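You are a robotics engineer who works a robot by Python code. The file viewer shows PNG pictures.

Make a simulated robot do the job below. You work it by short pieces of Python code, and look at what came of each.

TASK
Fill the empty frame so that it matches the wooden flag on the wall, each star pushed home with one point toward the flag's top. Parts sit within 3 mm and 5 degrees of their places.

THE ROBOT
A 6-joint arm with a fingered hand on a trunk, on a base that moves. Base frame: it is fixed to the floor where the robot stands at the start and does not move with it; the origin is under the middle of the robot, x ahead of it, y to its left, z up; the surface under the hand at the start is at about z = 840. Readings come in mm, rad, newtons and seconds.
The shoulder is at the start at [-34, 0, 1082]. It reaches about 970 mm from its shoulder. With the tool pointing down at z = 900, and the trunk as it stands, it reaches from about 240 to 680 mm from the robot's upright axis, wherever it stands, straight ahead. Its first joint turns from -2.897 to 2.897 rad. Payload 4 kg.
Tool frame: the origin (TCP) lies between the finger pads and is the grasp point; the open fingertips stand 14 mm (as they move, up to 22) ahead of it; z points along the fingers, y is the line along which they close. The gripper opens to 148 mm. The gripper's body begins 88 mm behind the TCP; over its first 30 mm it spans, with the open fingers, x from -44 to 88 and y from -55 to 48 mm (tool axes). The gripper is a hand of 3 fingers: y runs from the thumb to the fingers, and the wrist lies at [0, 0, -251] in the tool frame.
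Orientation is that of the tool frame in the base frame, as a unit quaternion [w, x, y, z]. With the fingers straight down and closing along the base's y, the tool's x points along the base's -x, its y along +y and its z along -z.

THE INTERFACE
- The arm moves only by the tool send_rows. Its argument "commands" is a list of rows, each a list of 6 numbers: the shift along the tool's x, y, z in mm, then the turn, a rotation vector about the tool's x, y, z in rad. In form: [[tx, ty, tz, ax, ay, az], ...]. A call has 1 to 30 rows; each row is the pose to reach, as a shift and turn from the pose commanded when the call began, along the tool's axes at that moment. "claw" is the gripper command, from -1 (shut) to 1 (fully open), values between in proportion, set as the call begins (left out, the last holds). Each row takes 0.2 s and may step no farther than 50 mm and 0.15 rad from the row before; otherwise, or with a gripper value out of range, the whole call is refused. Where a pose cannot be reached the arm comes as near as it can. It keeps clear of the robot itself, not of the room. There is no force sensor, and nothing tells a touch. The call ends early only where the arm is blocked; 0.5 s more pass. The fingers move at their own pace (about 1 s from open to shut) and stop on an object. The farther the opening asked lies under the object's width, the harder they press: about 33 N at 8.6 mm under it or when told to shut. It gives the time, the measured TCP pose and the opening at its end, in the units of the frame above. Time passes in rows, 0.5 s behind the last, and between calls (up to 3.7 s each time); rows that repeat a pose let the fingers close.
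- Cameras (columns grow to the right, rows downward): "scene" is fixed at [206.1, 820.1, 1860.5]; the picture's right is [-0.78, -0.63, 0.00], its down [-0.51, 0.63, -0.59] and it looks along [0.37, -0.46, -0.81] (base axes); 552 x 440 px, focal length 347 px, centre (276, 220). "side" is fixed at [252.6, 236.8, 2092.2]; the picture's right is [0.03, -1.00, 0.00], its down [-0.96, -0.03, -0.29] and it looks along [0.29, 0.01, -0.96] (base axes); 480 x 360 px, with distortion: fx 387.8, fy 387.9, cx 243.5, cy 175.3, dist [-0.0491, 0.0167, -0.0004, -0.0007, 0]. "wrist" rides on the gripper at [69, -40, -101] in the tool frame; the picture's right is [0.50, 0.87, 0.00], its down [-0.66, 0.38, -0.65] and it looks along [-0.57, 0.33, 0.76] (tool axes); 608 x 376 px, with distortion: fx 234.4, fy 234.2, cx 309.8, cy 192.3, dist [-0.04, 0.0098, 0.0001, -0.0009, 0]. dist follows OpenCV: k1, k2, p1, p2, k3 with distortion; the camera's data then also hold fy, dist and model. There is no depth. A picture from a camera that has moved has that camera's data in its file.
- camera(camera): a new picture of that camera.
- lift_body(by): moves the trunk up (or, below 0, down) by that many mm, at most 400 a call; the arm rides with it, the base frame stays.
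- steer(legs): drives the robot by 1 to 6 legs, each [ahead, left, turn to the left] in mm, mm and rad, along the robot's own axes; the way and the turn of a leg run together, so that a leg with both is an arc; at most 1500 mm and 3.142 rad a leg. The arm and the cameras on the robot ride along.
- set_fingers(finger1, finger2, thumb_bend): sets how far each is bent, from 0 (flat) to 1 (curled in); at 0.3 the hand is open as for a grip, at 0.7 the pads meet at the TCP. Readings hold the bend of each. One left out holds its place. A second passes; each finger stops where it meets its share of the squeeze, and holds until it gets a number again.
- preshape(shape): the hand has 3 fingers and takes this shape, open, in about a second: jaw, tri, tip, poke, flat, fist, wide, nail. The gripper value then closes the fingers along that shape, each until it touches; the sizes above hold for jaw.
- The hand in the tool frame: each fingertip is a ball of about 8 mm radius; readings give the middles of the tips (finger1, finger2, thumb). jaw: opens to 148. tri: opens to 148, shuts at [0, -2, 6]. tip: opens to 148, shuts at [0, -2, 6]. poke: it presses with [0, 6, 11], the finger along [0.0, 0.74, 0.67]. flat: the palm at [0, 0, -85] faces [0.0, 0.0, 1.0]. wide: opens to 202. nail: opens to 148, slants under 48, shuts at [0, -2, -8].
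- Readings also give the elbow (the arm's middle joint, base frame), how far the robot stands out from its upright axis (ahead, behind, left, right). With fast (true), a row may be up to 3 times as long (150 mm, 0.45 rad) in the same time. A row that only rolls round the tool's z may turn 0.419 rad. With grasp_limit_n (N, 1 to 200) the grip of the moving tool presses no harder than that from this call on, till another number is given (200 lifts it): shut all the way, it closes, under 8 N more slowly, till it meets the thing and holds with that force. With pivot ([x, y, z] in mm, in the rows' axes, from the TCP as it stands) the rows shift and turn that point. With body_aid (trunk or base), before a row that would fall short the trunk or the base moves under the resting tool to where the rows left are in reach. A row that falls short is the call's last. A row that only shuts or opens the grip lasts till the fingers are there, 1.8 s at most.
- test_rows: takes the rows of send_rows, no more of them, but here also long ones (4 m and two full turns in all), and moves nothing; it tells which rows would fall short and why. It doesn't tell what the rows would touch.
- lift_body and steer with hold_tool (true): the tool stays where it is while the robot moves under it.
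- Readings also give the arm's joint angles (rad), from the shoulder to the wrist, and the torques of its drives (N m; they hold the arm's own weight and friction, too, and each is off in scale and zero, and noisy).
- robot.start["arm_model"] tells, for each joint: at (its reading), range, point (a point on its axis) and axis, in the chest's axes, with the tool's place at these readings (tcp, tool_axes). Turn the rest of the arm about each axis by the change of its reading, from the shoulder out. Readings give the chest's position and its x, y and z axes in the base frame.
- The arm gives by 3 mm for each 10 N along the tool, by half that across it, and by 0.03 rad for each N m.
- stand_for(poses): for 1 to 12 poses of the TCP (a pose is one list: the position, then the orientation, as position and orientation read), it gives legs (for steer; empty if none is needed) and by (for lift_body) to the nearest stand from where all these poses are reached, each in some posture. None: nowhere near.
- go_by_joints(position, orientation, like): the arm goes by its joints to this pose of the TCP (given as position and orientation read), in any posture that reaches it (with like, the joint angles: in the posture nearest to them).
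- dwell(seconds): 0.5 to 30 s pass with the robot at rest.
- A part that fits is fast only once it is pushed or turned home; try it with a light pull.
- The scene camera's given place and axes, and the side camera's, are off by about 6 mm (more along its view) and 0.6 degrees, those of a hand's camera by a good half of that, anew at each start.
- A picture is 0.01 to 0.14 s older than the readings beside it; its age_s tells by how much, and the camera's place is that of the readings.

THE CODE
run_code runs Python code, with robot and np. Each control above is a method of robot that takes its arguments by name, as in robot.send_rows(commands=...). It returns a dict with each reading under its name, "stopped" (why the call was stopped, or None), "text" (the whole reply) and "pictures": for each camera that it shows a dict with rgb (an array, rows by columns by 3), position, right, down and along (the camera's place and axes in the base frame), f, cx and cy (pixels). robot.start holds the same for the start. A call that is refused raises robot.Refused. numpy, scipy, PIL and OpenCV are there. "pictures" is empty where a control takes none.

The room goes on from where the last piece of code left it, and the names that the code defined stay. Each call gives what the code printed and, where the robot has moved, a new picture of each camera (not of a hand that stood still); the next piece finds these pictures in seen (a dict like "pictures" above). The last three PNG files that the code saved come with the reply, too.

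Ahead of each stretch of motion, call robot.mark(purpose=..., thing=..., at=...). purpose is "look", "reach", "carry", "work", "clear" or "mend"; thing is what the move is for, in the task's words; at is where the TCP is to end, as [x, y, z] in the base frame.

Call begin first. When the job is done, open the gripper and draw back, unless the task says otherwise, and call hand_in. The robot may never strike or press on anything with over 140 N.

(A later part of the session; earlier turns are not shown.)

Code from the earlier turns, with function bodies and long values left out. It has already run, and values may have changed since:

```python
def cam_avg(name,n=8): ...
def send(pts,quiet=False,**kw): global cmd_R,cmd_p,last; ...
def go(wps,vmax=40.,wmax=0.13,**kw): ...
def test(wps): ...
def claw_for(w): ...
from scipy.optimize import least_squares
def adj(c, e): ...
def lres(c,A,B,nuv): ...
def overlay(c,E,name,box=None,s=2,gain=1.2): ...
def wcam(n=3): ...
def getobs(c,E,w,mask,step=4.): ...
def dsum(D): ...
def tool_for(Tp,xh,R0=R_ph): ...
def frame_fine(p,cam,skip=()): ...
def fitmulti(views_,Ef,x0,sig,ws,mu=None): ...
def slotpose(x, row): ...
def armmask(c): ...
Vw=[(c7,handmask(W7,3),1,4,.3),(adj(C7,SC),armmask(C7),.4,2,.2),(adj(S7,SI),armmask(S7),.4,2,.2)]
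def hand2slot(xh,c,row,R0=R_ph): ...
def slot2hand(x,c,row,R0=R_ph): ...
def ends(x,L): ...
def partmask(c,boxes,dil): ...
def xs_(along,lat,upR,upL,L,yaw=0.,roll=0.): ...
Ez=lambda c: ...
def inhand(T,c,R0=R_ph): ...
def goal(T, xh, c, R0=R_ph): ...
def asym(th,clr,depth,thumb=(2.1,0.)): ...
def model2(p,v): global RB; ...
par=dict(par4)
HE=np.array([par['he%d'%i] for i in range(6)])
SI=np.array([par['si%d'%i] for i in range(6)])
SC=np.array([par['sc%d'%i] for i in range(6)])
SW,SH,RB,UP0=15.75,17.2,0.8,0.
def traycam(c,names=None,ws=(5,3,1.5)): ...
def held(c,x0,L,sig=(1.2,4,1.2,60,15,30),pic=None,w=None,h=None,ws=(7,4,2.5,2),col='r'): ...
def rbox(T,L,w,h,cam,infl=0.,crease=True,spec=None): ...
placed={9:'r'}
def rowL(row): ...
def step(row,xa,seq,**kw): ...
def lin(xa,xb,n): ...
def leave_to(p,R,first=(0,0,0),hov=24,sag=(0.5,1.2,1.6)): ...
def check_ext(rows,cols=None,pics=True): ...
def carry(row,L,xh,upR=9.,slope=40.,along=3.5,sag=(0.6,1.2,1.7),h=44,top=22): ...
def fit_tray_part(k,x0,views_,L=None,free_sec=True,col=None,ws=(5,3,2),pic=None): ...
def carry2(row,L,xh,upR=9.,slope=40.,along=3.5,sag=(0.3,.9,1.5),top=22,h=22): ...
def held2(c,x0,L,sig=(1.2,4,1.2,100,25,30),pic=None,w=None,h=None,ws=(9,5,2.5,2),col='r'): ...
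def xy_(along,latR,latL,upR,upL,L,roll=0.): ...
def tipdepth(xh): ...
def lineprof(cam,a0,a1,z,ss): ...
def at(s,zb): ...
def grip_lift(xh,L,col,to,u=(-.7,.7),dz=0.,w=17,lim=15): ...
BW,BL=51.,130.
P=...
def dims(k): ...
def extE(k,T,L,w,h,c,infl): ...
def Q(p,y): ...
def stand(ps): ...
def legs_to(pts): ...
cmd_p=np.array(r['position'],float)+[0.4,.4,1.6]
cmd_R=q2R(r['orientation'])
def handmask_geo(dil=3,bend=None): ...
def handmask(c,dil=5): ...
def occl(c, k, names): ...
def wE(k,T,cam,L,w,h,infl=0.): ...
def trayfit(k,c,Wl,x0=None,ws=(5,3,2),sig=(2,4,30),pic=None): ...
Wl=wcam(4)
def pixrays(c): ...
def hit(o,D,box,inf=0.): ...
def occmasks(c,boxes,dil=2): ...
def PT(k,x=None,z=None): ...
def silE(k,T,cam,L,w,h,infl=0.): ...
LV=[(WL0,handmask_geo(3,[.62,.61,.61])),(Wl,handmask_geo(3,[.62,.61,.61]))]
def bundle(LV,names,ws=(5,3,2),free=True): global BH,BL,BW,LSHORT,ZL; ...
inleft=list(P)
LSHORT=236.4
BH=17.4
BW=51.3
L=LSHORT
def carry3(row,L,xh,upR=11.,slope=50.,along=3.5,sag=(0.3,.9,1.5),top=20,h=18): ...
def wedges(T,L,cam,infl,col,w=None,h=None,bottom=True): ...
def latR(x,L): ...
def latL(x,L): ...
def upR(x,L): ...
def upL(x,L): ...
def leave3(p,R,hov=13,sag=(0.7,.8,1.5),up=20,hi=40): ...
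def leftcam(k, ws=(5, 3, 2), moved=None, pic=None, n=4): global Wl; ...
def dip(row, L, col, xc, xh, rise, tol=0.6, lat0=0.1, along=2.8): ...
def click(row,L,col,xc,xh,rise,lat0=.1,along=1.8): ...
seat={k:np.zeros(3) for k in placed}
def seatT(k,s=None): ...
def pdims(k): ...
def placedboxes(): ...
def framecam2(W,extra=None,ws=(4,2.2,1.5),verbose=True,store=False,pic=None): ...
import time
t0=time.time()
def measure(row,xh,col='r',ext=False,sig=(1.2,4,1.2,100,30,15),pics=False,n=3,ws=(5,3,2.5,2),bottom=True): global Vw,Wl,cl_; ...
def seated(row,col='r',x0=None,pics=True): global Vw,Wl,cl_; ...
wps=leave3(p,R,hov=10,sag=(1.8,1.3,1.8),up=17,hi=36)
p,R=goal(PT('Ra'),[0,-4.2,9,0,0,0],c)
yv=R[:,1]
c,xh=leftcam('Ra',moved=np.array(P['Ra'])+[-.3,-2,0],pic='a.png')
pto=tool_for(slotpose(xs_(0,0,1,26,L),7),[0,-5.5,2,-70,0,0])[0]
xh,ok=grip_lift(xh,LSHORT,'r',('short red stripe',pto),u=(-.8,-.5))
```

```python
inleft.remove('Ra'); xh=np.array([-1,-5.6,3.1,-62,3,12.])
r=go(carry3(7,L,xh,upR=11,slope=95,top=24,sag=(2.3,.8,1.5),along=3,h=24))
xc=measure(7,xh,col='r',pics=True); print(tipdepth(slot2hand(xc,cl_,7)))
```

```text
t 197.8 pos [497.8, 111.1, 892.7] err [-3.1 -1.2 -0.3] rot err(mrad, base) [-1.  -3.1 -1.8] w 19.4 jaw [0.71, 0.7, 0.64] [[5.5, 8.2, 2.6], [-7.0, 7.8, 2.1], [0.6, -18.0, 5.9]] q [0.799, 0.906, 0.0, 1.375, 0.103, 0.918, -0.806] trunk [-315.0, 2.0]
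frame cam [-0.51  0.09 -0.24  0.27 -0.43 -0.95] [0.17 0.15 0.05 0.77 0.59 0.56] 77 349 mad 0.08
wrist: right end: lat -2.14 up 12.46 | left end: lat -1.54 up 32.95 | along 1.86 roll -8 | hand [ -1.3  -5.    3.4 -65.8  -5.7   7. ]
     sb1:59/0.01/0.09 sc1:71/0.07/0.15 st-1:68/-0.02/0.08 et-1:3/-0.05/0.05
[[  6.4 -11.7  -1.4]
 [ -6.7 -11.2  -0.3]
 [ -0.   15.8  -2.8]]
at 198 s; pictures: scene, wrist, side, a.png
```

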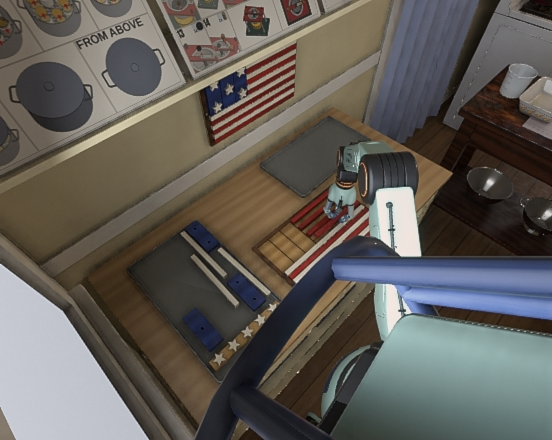

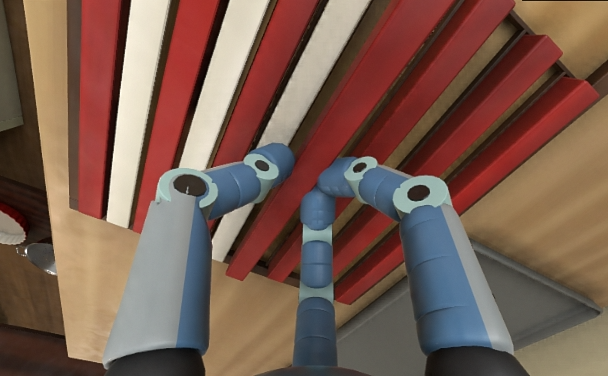

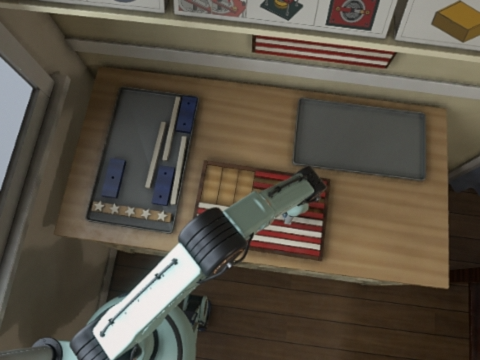

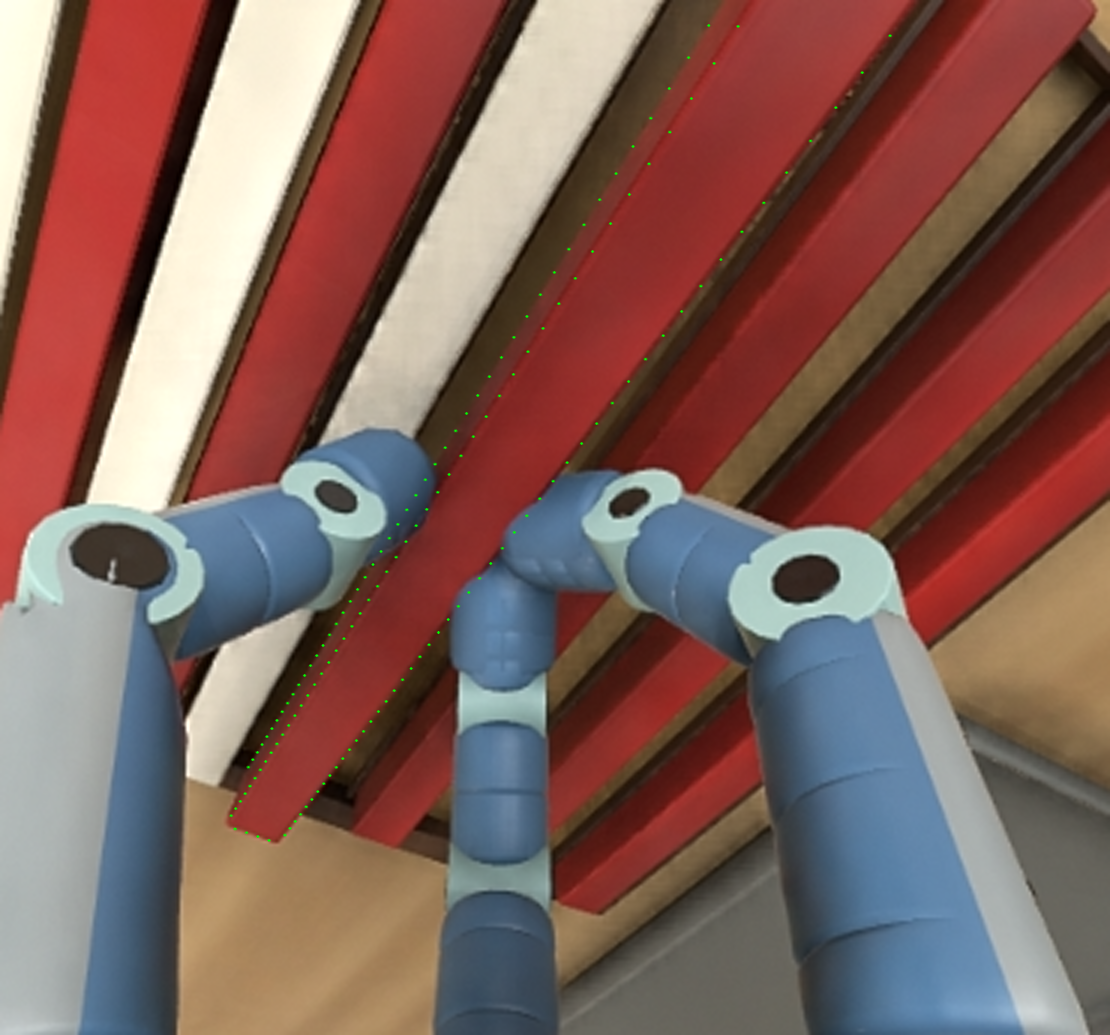

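```python
xc,xh=dip(7,L,'r',xc,xh,23,along=1.6)
```

```text
t 198.6 pos [496.1, 111.2, 886.3] err [-2.9 -1.  -0.5] rot err(mrad, base) [ 2.2  0.6 -1.1] w 19.4 jaw [0.71, 0.7, 0.64] [[5.5, 8.2, 2.6], [-7.0, 7.8, 2.1], [0.6, -18.0, 5.9]] q [0.801, 0.925, 0.0, 1.354, 0.101, 0.935, -0.808] trunk [-315.0, 2.0]
frame cam [ 0.76  0.22 -0.4  -1.7  -0.68 -0.62] [0.14 0.13 0.05 0.69 0.52 0.51] 105 368 mad 0.06
wrist: right end: lat -1.11 up 5.38 | left end: lat -0.66 up 28.64 | along 0.45 roll 1 | hand [ -1.6  -5.    3.5 -69.1  -5.8   7. ]
     sb1:61/-0.01/0.08 sc1:71/0.03/0.12 st-1:68/-0.02/0.09 et-1:3/-0.04/0.07
t 199.4 pos [497.0, 112.7, 881.8] err [-1.1 -0.2 -0.4] rot err(mrad, base) [3.3 1.  0.9] w 19.4 jaw [0.71, 0.7, 0.64] [[5.5, 8.2, 2.6], [-7.0, 7.8, 2.1], [0.6, -18.0, 5.9]] q [0.799, 0.93, 0.0, 1.361, 0.103, 0.927, -0.806] trunk [-315.0, 2.0]
frame cam [-0.02  0.62  0.58 -0.01  0.78  1.  ] [0.13 0.13 0.04 0.62 0.47 0.52] 121 377 mad 0.07
wrist: right end: lat -0.12 up 0.98 | left end: lat 0.10 up 23.98 | along 2.38 roll 1 | hand [ -1.6  -4.9   3.7 -69.2  -7.4   7.9]
     sb1:62/0.01/0.11 sc1:71/0.03/0.16 st-1:68/-0.01/0.07 et-1:3/0.00/0.05
at 199 s; pictures: scene, wrist, side
```

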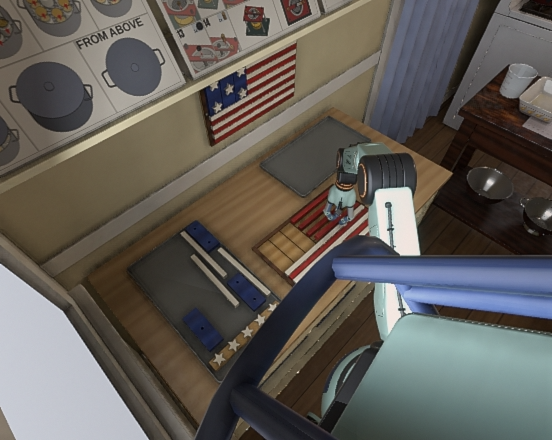

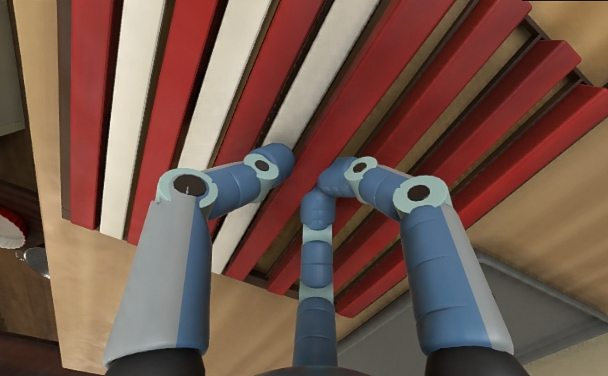

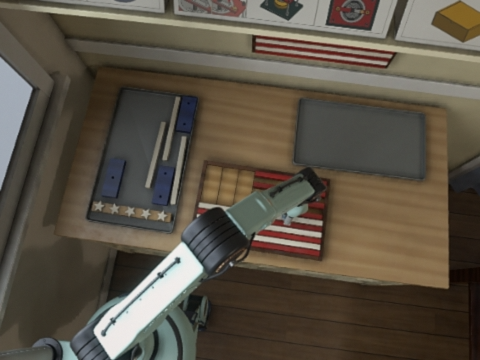

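```python
r=step(7,xc,[xy_(0,.1,.1,.8,24,L),xy_(-1.6,.1,.1,.7,24,L),xy_(-2.5,.1,.1,.6,23.8,L)])
xc=measure(7,xh,col='r',ext=True)
```

```text
t 200.1 pos [496.4, 108.9, 881.3] err [-1.   0.8 -0.6] rot err(mrad, base) [2.6 2.2 1.9] w 19.2 jaw [0.7, 0.7, 0.64] [[5.5, 8.2, 2.6], [-7.0, 7.8, 2.1], [0.6, -18.0, 5.9]] q [0.803, 0.937, 0.0, 1.346, 0.101, 0.935, -0.81] trunk [-315.0, 2.0]
frame cam [-0.37  0.84 -0.26  0.46  0.17 -1.03] [0.13 0.13 0.04 0.66 0.47 0.52] 113 374 mad 0.06
wrist: right end: lat -0.18 up 0.56 | left end: lat -0.43 up 23.82 | along -1.73 roll 8 | hand [ -1.7  -4.7   3.7 -63.1  -6.3   9.9]
     sb1:61/-0.00/0.09 sc1:72/0.03/0.14 st-1:69/0.00/0.05 et-1:3/-0.01/0.08
all:   right end: lat -0.65 up 0.35 | left end: lat 0.02 up 24.93 | along -2.15 roll 5 [-0.  -0.7 -1.2]
at 200 s; pictures: scene, wrist, side
```

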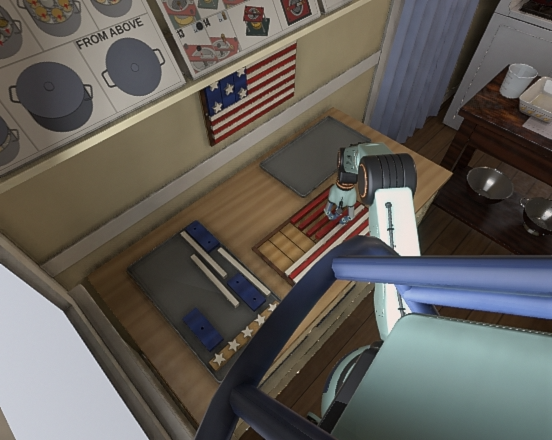

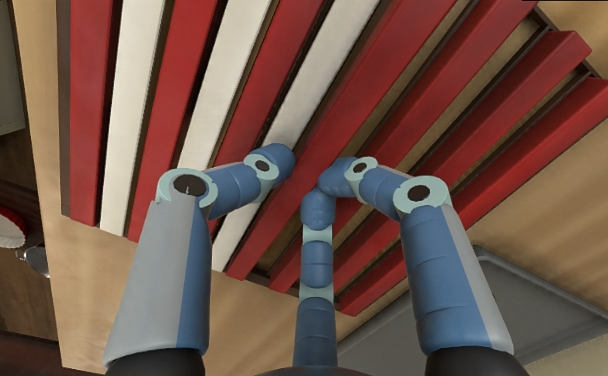

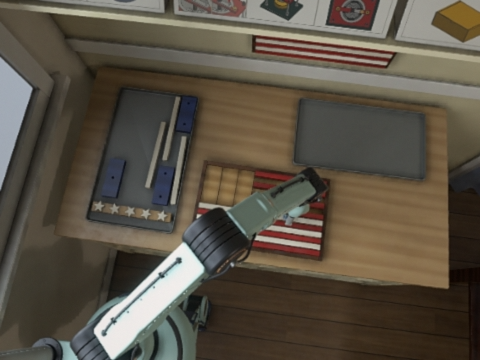

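```python
def letgo(row,col,thing,dz=(.3,1.5,3),w=32):
    robot.mark(purpose='clear',thing=thing,at=[float(v) for v in cmd_p+[0,0,dz[-1]]])
    p0=cmd_p.copy(); r=send([(p0+[0,0,z],cmd_R) for z in dz],claw=claw_for(w))
    return seated(row,col=col)
xc=letgo(7,'r','short red stripe')
```

```text
t 201.6 pos [496.9, 107.6, 883.3] err [-0.5 -0.5 -1.6] rot err(mrad, base) [2.6 2.2 1.9] w 33.3 jaw [0.62, 0.62, 0.61] [[19.8, 11.6, 6.3], [-20.5, 11.8, 5.2], [-1.0, -23.5, 6.2]] q [0.805, 0.935, 0.0, 1.342, 0.101, 0.937, -0.81] trunk [-315.0, 2.0]
frame cam [-0.39 -0.08 -0.15  0.17  0.92 -0.69] [0.13 0.13 0.04 0.66 0.48 0.55] 106 352 mad 0.06
seated?  right end: lat -0.18 up -0.42 | left end: lat -0.21 up -2.61 | along -0.09 roll 12
     sc1:72/0.13/0.09 st-1:80/-0.04/0.06 et-1:3/0.01/0.03
at 202 s; pictures: scene, wrist, side, a.png
```

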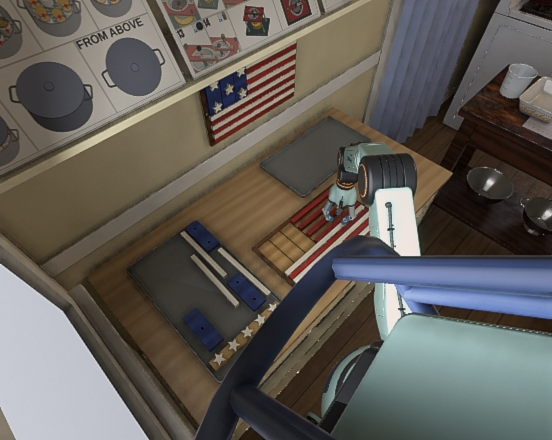

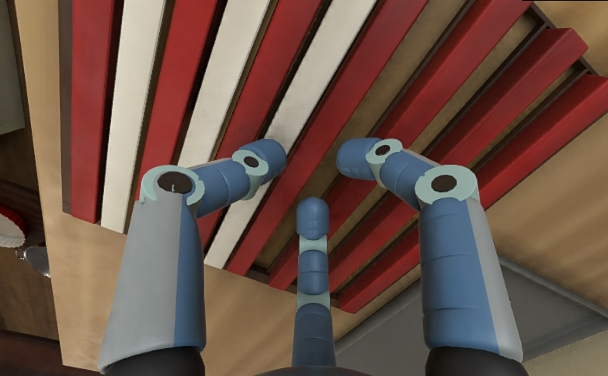

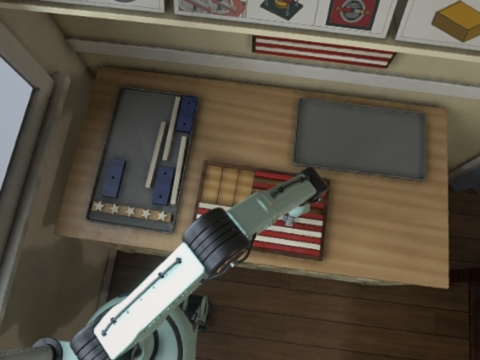

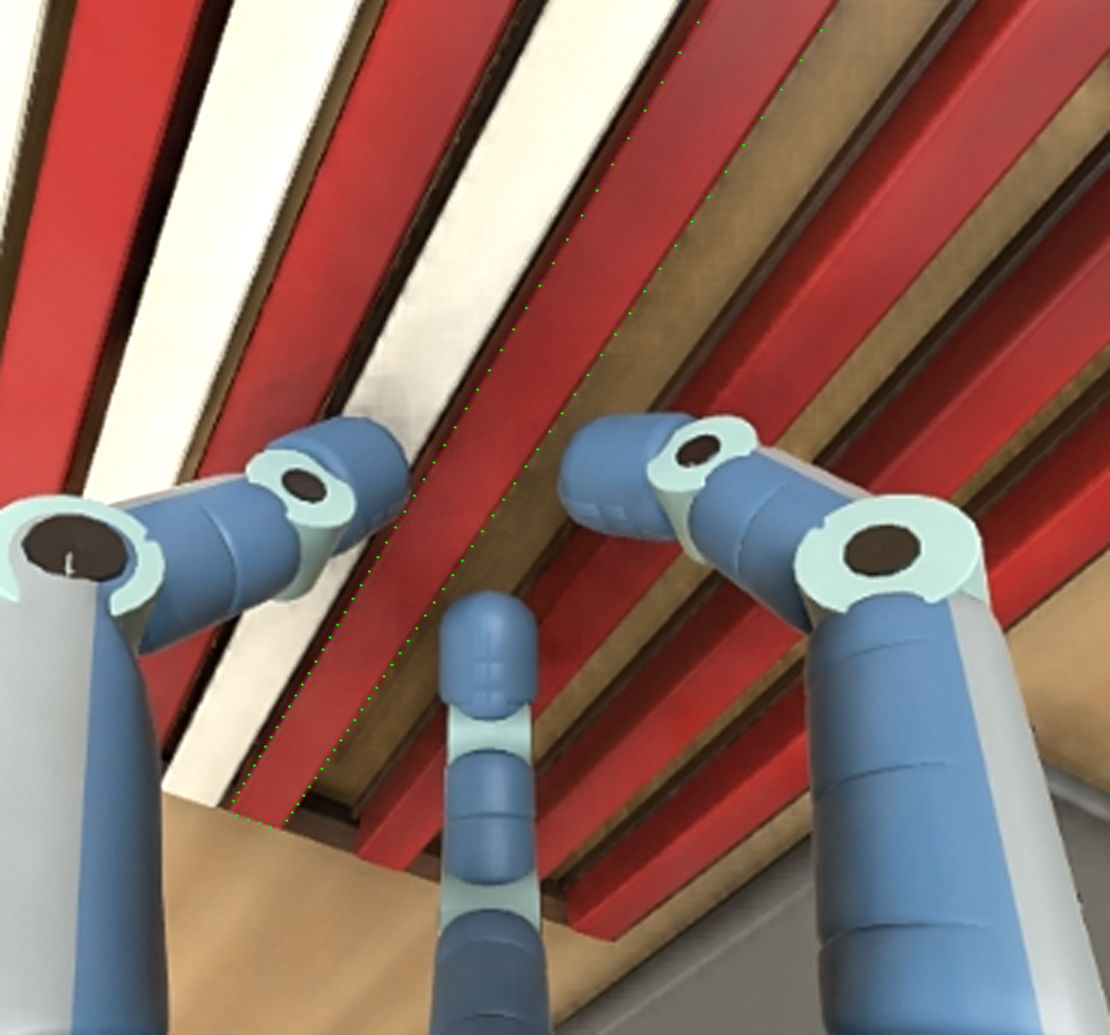

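```python
placed[7]='r'; seat[7]=np.zeros(3)
p,R=tool_for(PT('Wa'),[0,-8,9.8,0,0,0])
robot.mark(purpose='reach',thing='short white stripe',at=[float(v) for v in p+[1,7,-8]])
wps=leave3(p,R,hov=9,sag=(1.2,.8,1.5),up=12,hi=26); r=go(wps[1:])
c,xh=leftcam('Wa',moved=P['Wa'])
p,R=goal(PT('Wa'),[0,-8,9.8,0,0,0],c); yv=R[:,1]
r=send([(p+[0,0,3],R),(p,R),(p+yv*3.5+[0,0,-1.5],R),(p+yv*7+[0,0,-4.5],R),(p+yv*7.2+[0,0,-7.8],R)])
c,xh=leftcam('Wa',moved=np.array(P['Wa'])+[1,7,0],pic='a.png',ws=(8,5,3,2))
```

```text
t 205.1 pos [682.0, 555.6, 880.0] err [ 0.2 -2.8 -0.9] rot err(mrad, base) [-2.   0.1  1.8] w 33.1 jaw [0.62, 0.62, 0.61] [[19.8, 11.6, 6.3], [-20.5, 11.8, 5.2], [-1.0, -23.5, 6.2]] q [-0.079, 0.833, 0.0, 1.534, -0.01, 0.703, -1.396] trunk [-315.0, 2.0]
cam [ 0.3  2.4 -0.1  6.7 -3.1 -0.7] Wa [ 679.1  549.8 -142.5] (was [ 679.5  549.7 -139.8] ) Wasb1:-0.1 Wast-1:0.1 Waet-1:0.0 B3st1:-1.6
in hand [ 2.6 -5.8 19.6 -7.6 -4.5  1.5]
t 206.6 pos [679.9, 565.7, 863.4] err [-0.6 -2.2  0. ] rot err(mrad, base) [-3.5 -2.7  1.2] w 33.1 jaw [0.62, 0.62, 0.61] [[19.8, 11.6, 6.3], [-20.5, 11.8, 5.2], [-1.0, -23.5, 6.2]] q [-0.094, 0.857, 0.0, 1.545, -0.003, 0.66, -1.386] trunk [-315.0, 2.0]
cam [ 0.7  0.7 -1.1  5.  -3.5 -1.3] Wa [ 680.2  557.7 -135.4] (was [ 679.1  549.8 -142.5] ) Wasb1:-0.1 Wast-1:0.1 Waet-1:-0.0 B1sb1:-0.5 B3st1:-0.5
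in hand [-0.8 -7.9  2.7  0.2  2.8 -6.1]
at 207 s; pictures: scene, wrist, side, a.png
```

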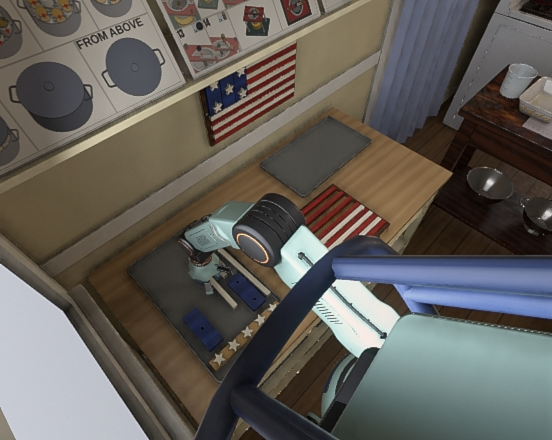

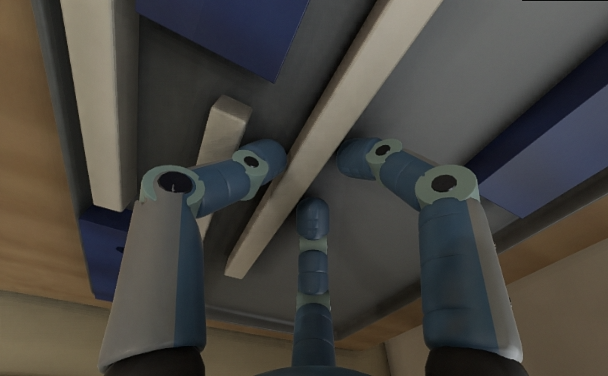

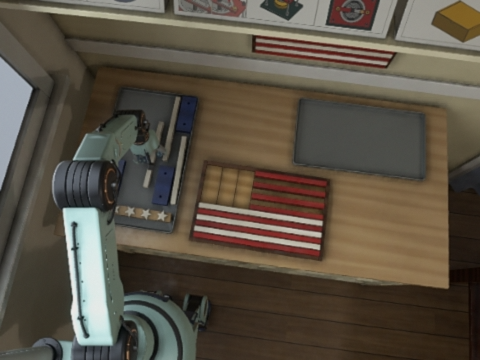

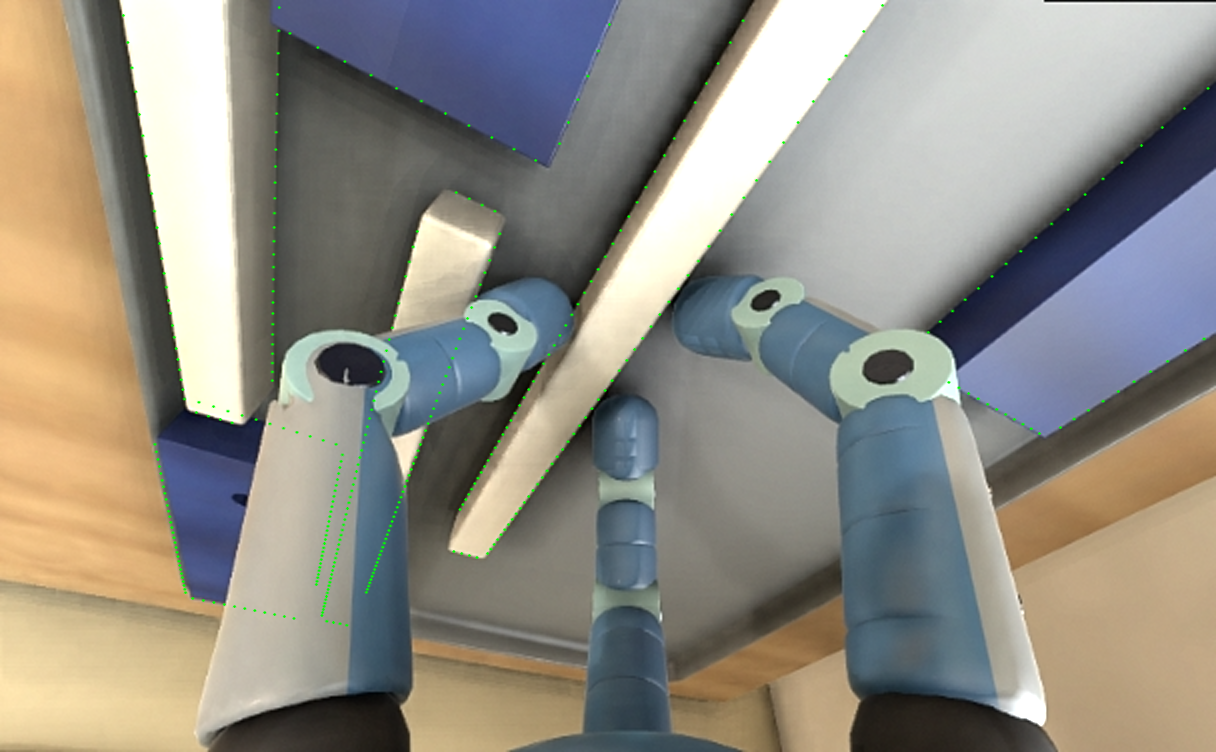

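```python
LV.append((Wl,handmask_geo(3)))
pto=tool_for(slotpose(xs_(0,0,1,26,L),6),[0,-5.5,2,-70,0,0])[0]
xh,ok=grip_lift(xh,LSHORT,'w',('short white stripe',pto),u=(-.5,-.5),dz=-.7); print(ok)
if ok and xh[2]<3.5:
    inleft.remove('Wa')
    r=go(carry3(6,L,xh,upR=21.5,slope=100,top=16,sag=(2.,.8,1.),along=2,h=30))
    xc=measure(6,xh,col='w',pics=True); print(tipdepth(slot2hand(xc,cl_,6)))
```

```text
t 207.9 pos [679.3, 566.4, 861.0] err [-1.2 -1.5 -1.7] rot err(mrad, base) [-3.5 -2.7  1.2] w 21.1 jaw [0.71, 0.7, 0.64] [[5.9, 9.2, 1.8], [-7.0, 9.1, 1.7], [-0.2, -18.1, 6.5]] q [-0.093, 0.859, 0.0, 1.545, -0.003, 0.658, -1.386] trunk [-315.0, 2.0]
t 209.0 pos [678.0, 564.0, 888.6] err [-0.  -1.4 -2.1] rot err(mrad, base) [-3.5 -2.7  1.2] w 20.2 jaw [0.71, 0.7, 0.64] [[5.9, 9.2, 1.8], [-7.0, 9.1, 1.7], [-0.2, -18.1, 6.5]] q [-0.087, 0.803, 0.0, 1.559, -0.002, 0.7, -1.393] trunk [-315.0, 2.0]
in hand [ -1.1  -4.9   0.9 -77.   -7.8   9.7   0. ] sb1:65/-0.01/0.04 sc1:59/-0.01/0.22 st-1:58/-0.00/0.07 et-1:4/-0.02/0.07
True
t 212.7 pos [517.5, 107.5, 899.6] err [-1.  -1.9 -1.8] rot err(mrad, base) [-0.4 -0.3  1. ] w 20.2 jaw [0.71, 0.71, 0.64] [[6.1, 7.4, 2.4], [-7.7, 8.3, 2.4], [-0.2, -18.1, 6.5]] q [0.778, 0.946, 0.0, 1.264, 0.096, 1.012, -0.778] trunk [-315.0, 2.0]
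frame cam [ 1.46 -0.28 -0.51 -2.07 -0.78 -0.23] [0.14 0.14 0.06 0.68 0.46 0.46] 122 410 mad 0.09
wrist: right end: lat -3.49 up 21.05 | left end: lat -1.66 up 45.56 | along 1.02 roll -29 | hand [  -1.1   -5.6    0.4 -105.5   -4.6    1.9]
     sb1:65/-0.01/0.04 sc1:74/-0.04/0.16 st-1:67/0.03/0.08 et-1:4/-0.01/0.05
[[  6.2 -11.4  -3.3]
 [ -7.  -11.9  -4. ]
 [ -0.1  14.2  -4.9]]
at 213 s; pictures: scene, wrist, side, b.png, a.png
```

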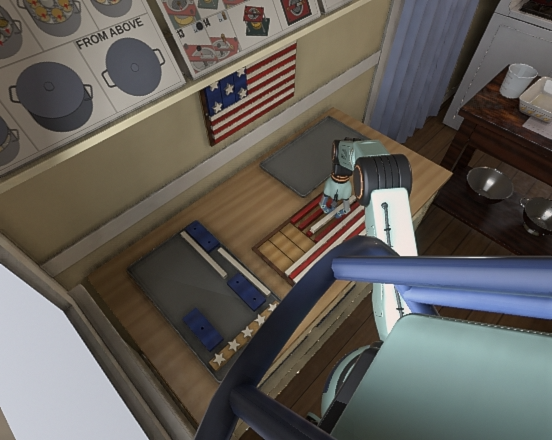

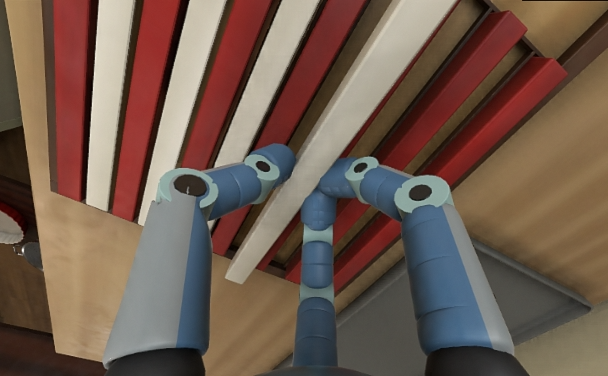

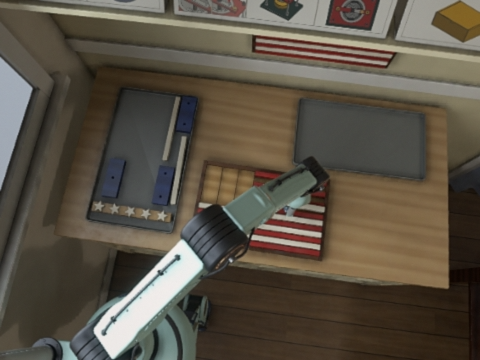

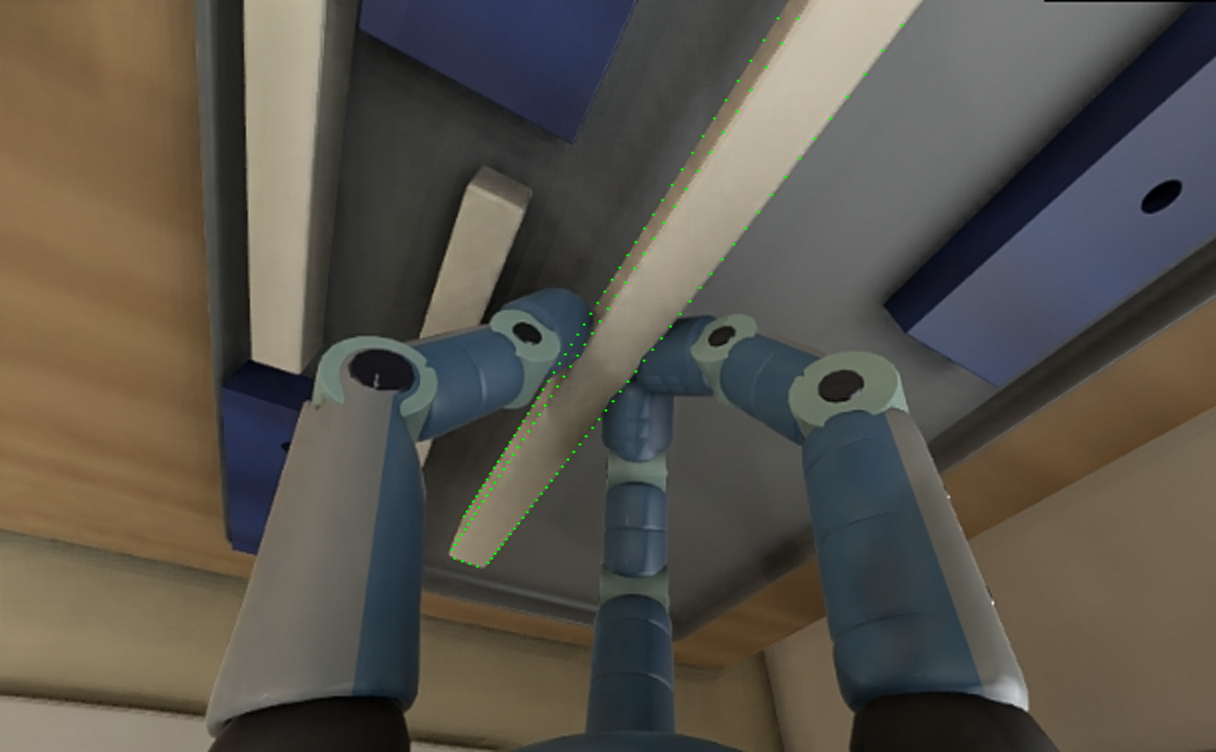

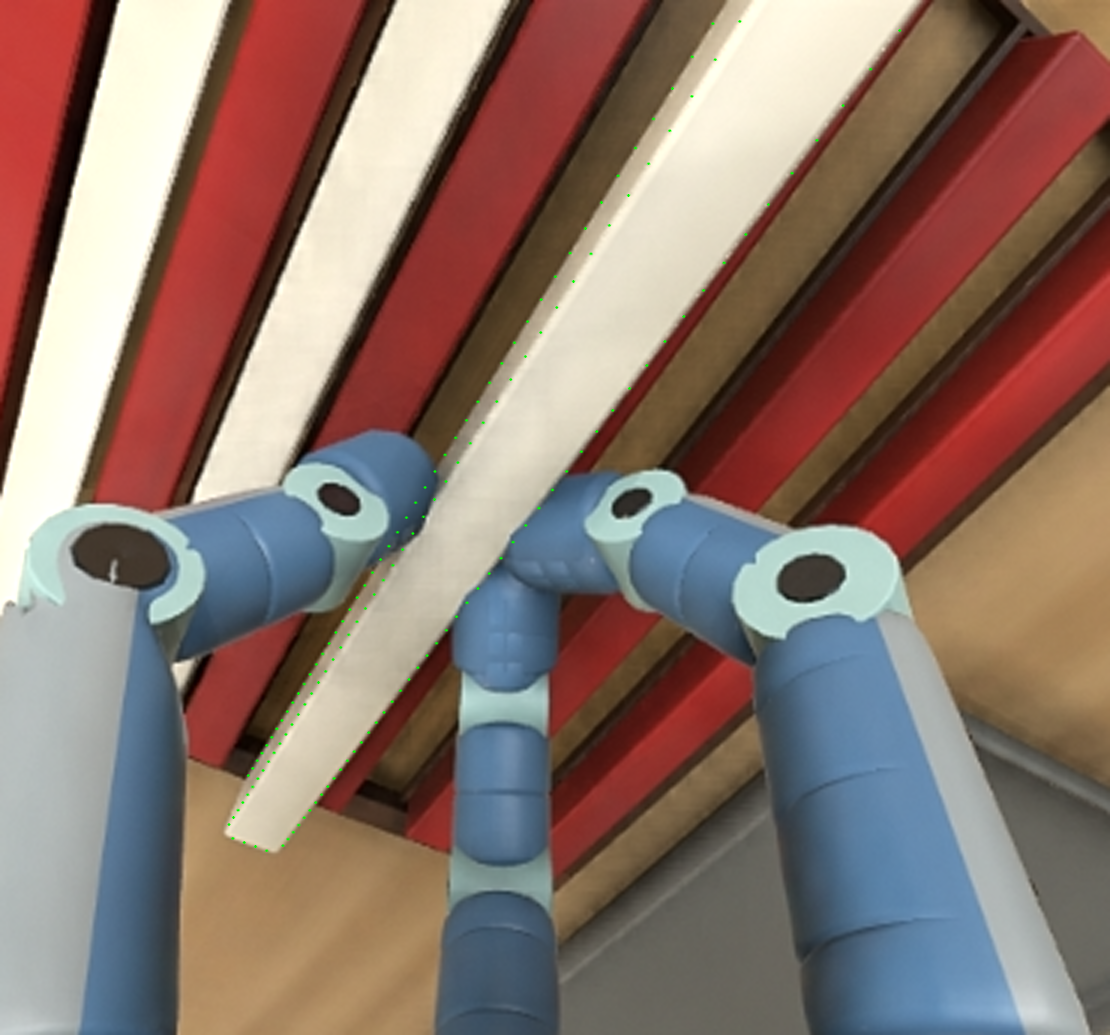

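```python
def dip(row,L,col,xc,xh,rise,tol=.6,lat0=.1,along=2.8):
    xh=slot2hand(xc,cl_,row); u0=upR(xc,L)
    seq=[xy_(along,lat0,lat0,u0-1.8,u0-1.8+rise,L,xc[3]/2)] if u0>16 else []
    um=(min(u0,19)+5)/2
    r=step(row,xc,seq+[xy_(along,lat0,lat0,um,um+rise,L,xc[3]/4),xy_(along,lat0,lat0,5.2,5.2+rise,L)])
    xc=measure(row,xh,col=col); xh=slot2hand(xc,cl_,row)
    e=latR(xc,L)-lat0
    seq=[xy_(along,lat0,lat0,4.6,4.6+rise,L)] if abs(e)>tol else []
    r=step(row,xc,seq+[xy_(along-.3,lat0,lat0,2.8,2.8+rise,L),xy_(along-.6,lat0,lat0,.9,.9+rise,L)])
    xc=measure(row,xh,col=col); return xc,slot2hand(xc,cl_,row)
xc,xh=dip(6,L,'w',xc,xh,28,along=1.2)
```

```text
t 213.8 pos [516.0, 107.4, 886.8] err [ 0.1 -2.4 -0.4] rot err(mrad, base) [-6.3 -5.  -0.7] w 20.2 jaw [0.71, 0.71, 0.64] [[6.1, 7.4, 2.4], [-7.7, 8.3, 2.4], [-0.2, -18.1, 6.5]] q [0.777, 0.983, 0.0, 1.232, 0.089, 1.031, -0.764] trunk [-315.0, 2.0]
frame cam [-0.56  0.28 -0.11  0.88 -0.48 -2.31] [0.13 0.13 0.05 0.64 0.43 0.49] 127 456 mad 0.08
wrist: right end: lat -0.27 up 6.74 | left end: lat -0.70 up 33.76 | along 0.32 roll -4 | hand [  -1.    -5.6    0.3 -104.2   -4.8    1.7]
     sb1:65/0.00/0.06 sc1:73/-0.00/0.20 st-1:67/0.02/0.08 et-1:4/0.00/0.06
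t 214.5 pos [516.5, 107.7, 881.5] err [ 1.1 -2.5 -0.4] rot err(mrad, base) [-0.7 -1.7 -5.6] w 20.3 jaw [0.71, 0.71, 0.64] [[6.1, 7.4, 2.4], [-7.7, 8.3, 2.4], [-0.2, -18.1, 6.5]] q [0.778, 0.998, 0.0, 1.218, 0.089, 1.038, -0.764] trunk [-315.0, 2.0]
frame cam [ 0.72 -0.02 -0.02 -1.16  0.49 -0.82] [0.13 0.12 0.05 0.61 0.44 0.52] 124 439 mad 0.07
wrist: right end: lat 0.46 up 1.00 | left end: lat 0.25 up 29.27 | along 0.01 roll 5 | hand [  -0.9   -5.5    0.3 -101.2   -5.9    0.2]
     sb1:65/0.01/0.06 sc1:73/-0.04/0.20 st-1:67/0.01/0.08 et-1:4/0.01/0.09
at 215 s; pictures: scene, wrist, side
```

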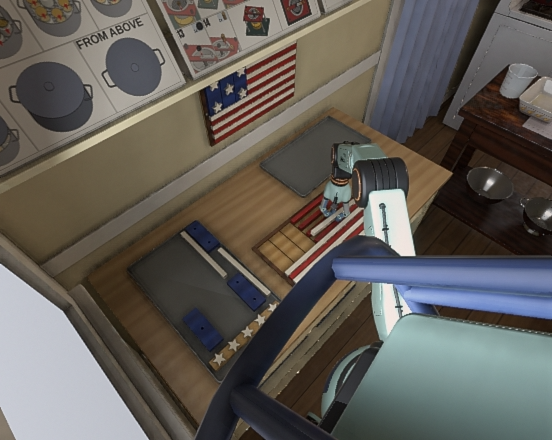

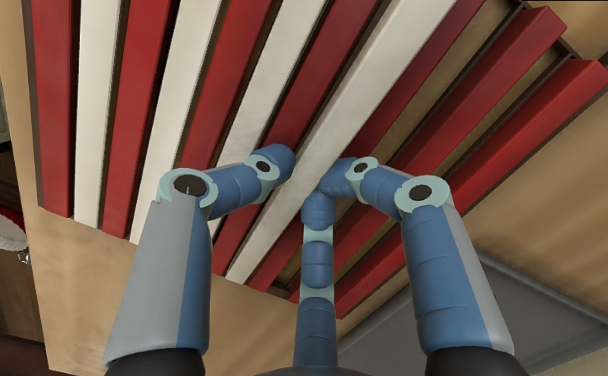

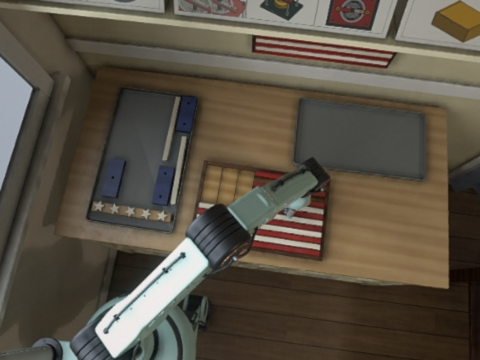

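```python
r=step(6,xc,[xy_(-1.8,.2,.2,.8,28.6,L),xy_(-3.4,.2,.2,.6,28.2,L)])
xc=measure(6,xh,col='w',ext=True)
```

```text
t 215.1 pos [513.0, 105.4, 879.7] err [-2.1 -1.4 -1.5] rot err(mrad, base) [ 1.5  4.4 -3.2] w 20.5 jaw [0.71, 0.71, 0.64] [[6.1, 7.4, 2.4], [-7.2, 8.9, 2.6], [-0.2, -18.1, 6.5]] q [0.782, 1.0, 0.0, 1.213, 0.087, 1.042, -0.766] trunk [-315.0, 2.0]
frame cam [ 0.5   0.08  0.29  0.3  -0.47  0.5 ] [0.14 0.12 0.04 0.61 0.45 0.51] 126 439 mad 0.06
wrist: right end: lat 0.18 up 0.85 | left end: lat 1.98 up 29.11 | along -1.78 roll 11 | hand [ -0.7  -5.3   0.1 -96.8  -6.7  -8.2]
     sb1:65/0.00/0.08 sc1:73/-0.03/0.22 st-1:67/0.00/0.07 et-1:4/-0.00/0.10
all:   right end: lat -0.09 up 0.72 | left end: lat 2.29 up 30.14 | along -2.11 roll 9 [-0.   0.3 -0.8]
at 215 s; pictures: scene, wrist, side
```

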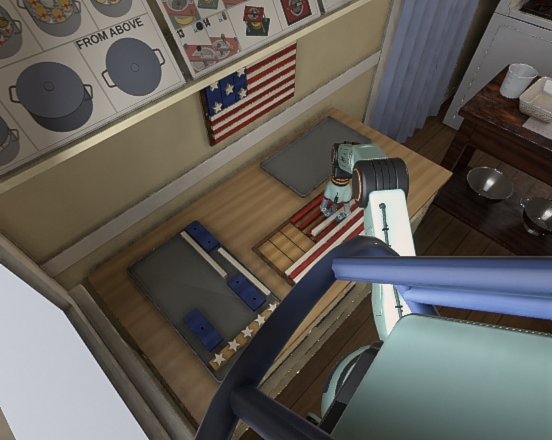

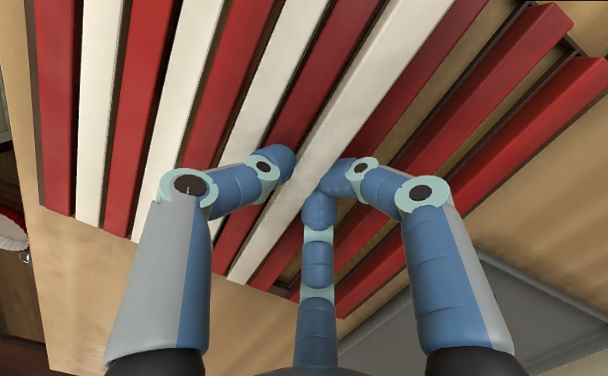

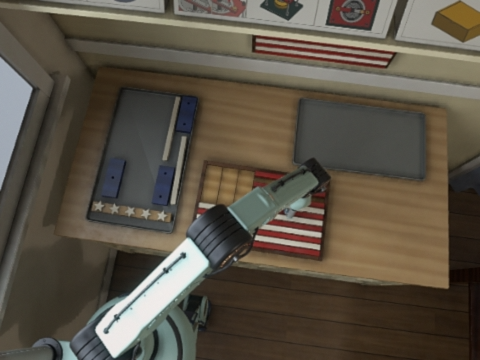

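```python
xh=slot2hand(xc,cl_,6)
r=step(6,xc,[xy_(-2.6,.2,.3,.8,28.8,L)])
xc=measure(6,xh,col='w')
if abs(latL(xc,L)-.1)<1.1 and xc[0]<-1.8 and upR(xc,L)<2: xc=letgo(6,'w','short white stripe')
```

```text
t 215.8 pos [512.9, 105.0, 879.8] err [-3.  -0.8 -1.2] rot err(mrad, base) [0.6 6.1 4.2] w 20.5 jaw [0.71, 0.71, 0.64] [[6.1, 7.4, 2.4], [-5.7, 8.9, 2.7], [-0.2, -18.1, 6.5]] q [0.785, 0.997, 0.0, 1.222, 0.094, 1.031, -0.775] trunk [-315.0, 2.0]
frame cam [ 0.95 -0.05 -0.05  0.43  0.06  0.38] [0.13 0.12 0.05 0.61 0.44 0.5 ] 118 431 mad 0.07
wrist: right end: lat 0.41 up 0.81 | left end: lat 1.80 up 29.52 | along -1.98 roll 1 | hand [ -0.6  -5.3   0.1 -97.5  -4.7  -6.8]
     sb1:65/0.00/0.07 sc1:73/-0.01/0.20 st-1:67/0.01/0.09 et-1:4/0.00/0.11
at 216 s; pictures: scene, wrist, side
```

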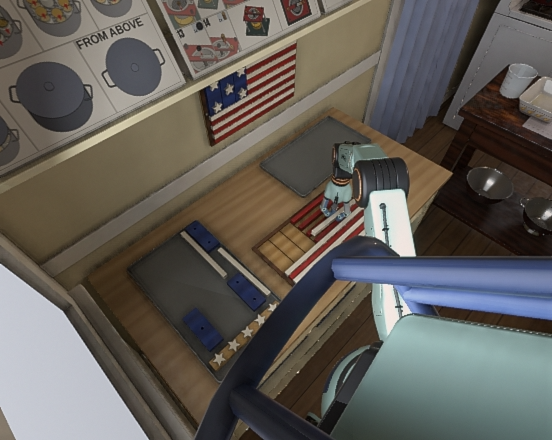

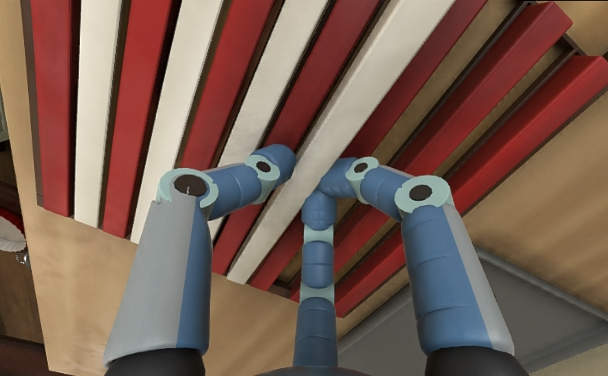

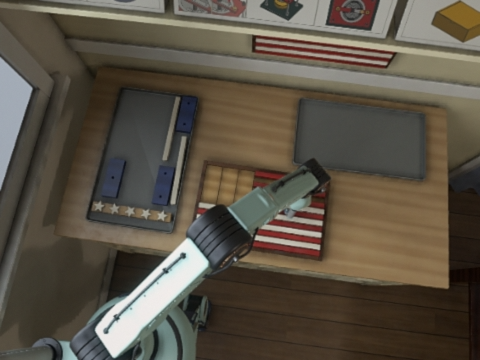

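```python
xh=slot2hand(xc,cl_,6)
r=step(6,xc,[xy_(-2.4,.2,.3,1.2,30.3,L)])
xc=measure(6,xh,col='w')
if abs(latL(xc,L)-.1)<1.2 and xc[0]<-1.7 and upR(xc,L)<2.2: xc=letgo(6,'w','short white stripe')
```

```text
t 216.2 pos [514.9, 105.1, 881.1] err [-1.8 -0.2 -0.5] rot err(mrad, base) [-4.5  2.1  1. ] w 20.5 jaw [0.71, 0.71, 0.64] [[6.1, 7.4, 2.4], [-5.7, 8.9, 2.7], [-0.2, -18.1, 6.5]] q [0.785, 0.991, 0.0, 1.23, 0.096, 1.021, -0.766] trunk [-315.0, 2.0]
frame cam [-0.23 -1.02 -0.28 -1.03 -1.05 -1.35] [0.13 0.12 0.05 0.62 0.44 0.5 ] 118 442 mad 0.07
wrist: right end: lat 0.66 up 0.90 | left end: lat 1.20 up 29.82 | along -1.97 roll -10 | hand [  -0.4   -5.4    0.1 -102.2    1.3  -12.4]
     sb1:64/0.01/0.06 sc1:72/-0.06/0.21 st-1:66/0.01/0.06 et-1:3/-0.00/0.05
t 218.0 pos [514.9, 103.7, 883.7] err [-1.8 -1.6 -0.9] rot err(mrad, base) [-4.7 -0.7  0.8] w 32.9 jaw [0.63, 0.64, 0.61] [[17.7, 11.2, 4.8], [-16.0, 10.9, 3.1], [-0.6, -23.8, 5.7]] q [0.785, 0.99, 0.0, 1.225, 0.096, 1.025, -0.768] trunk [-315.0, 2.0]
frame cam [-0.08  0.67  0.34 -1.42 -0.78  0.79] [0.14 0.13 0.05 0.63 0.45 0.51] 119 416 mad 0.06
seated?  right end: lat 0.13 up -0.16 | left end: lat -0.13 up -0.69 | along -0.10 roll 4
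     sc1:73/0.11/0.11 st-1:80/-0.02/0.08 et-1:3/-0.06/0.03
at 218 s; pictures: scene, wrist, side, a.png
```

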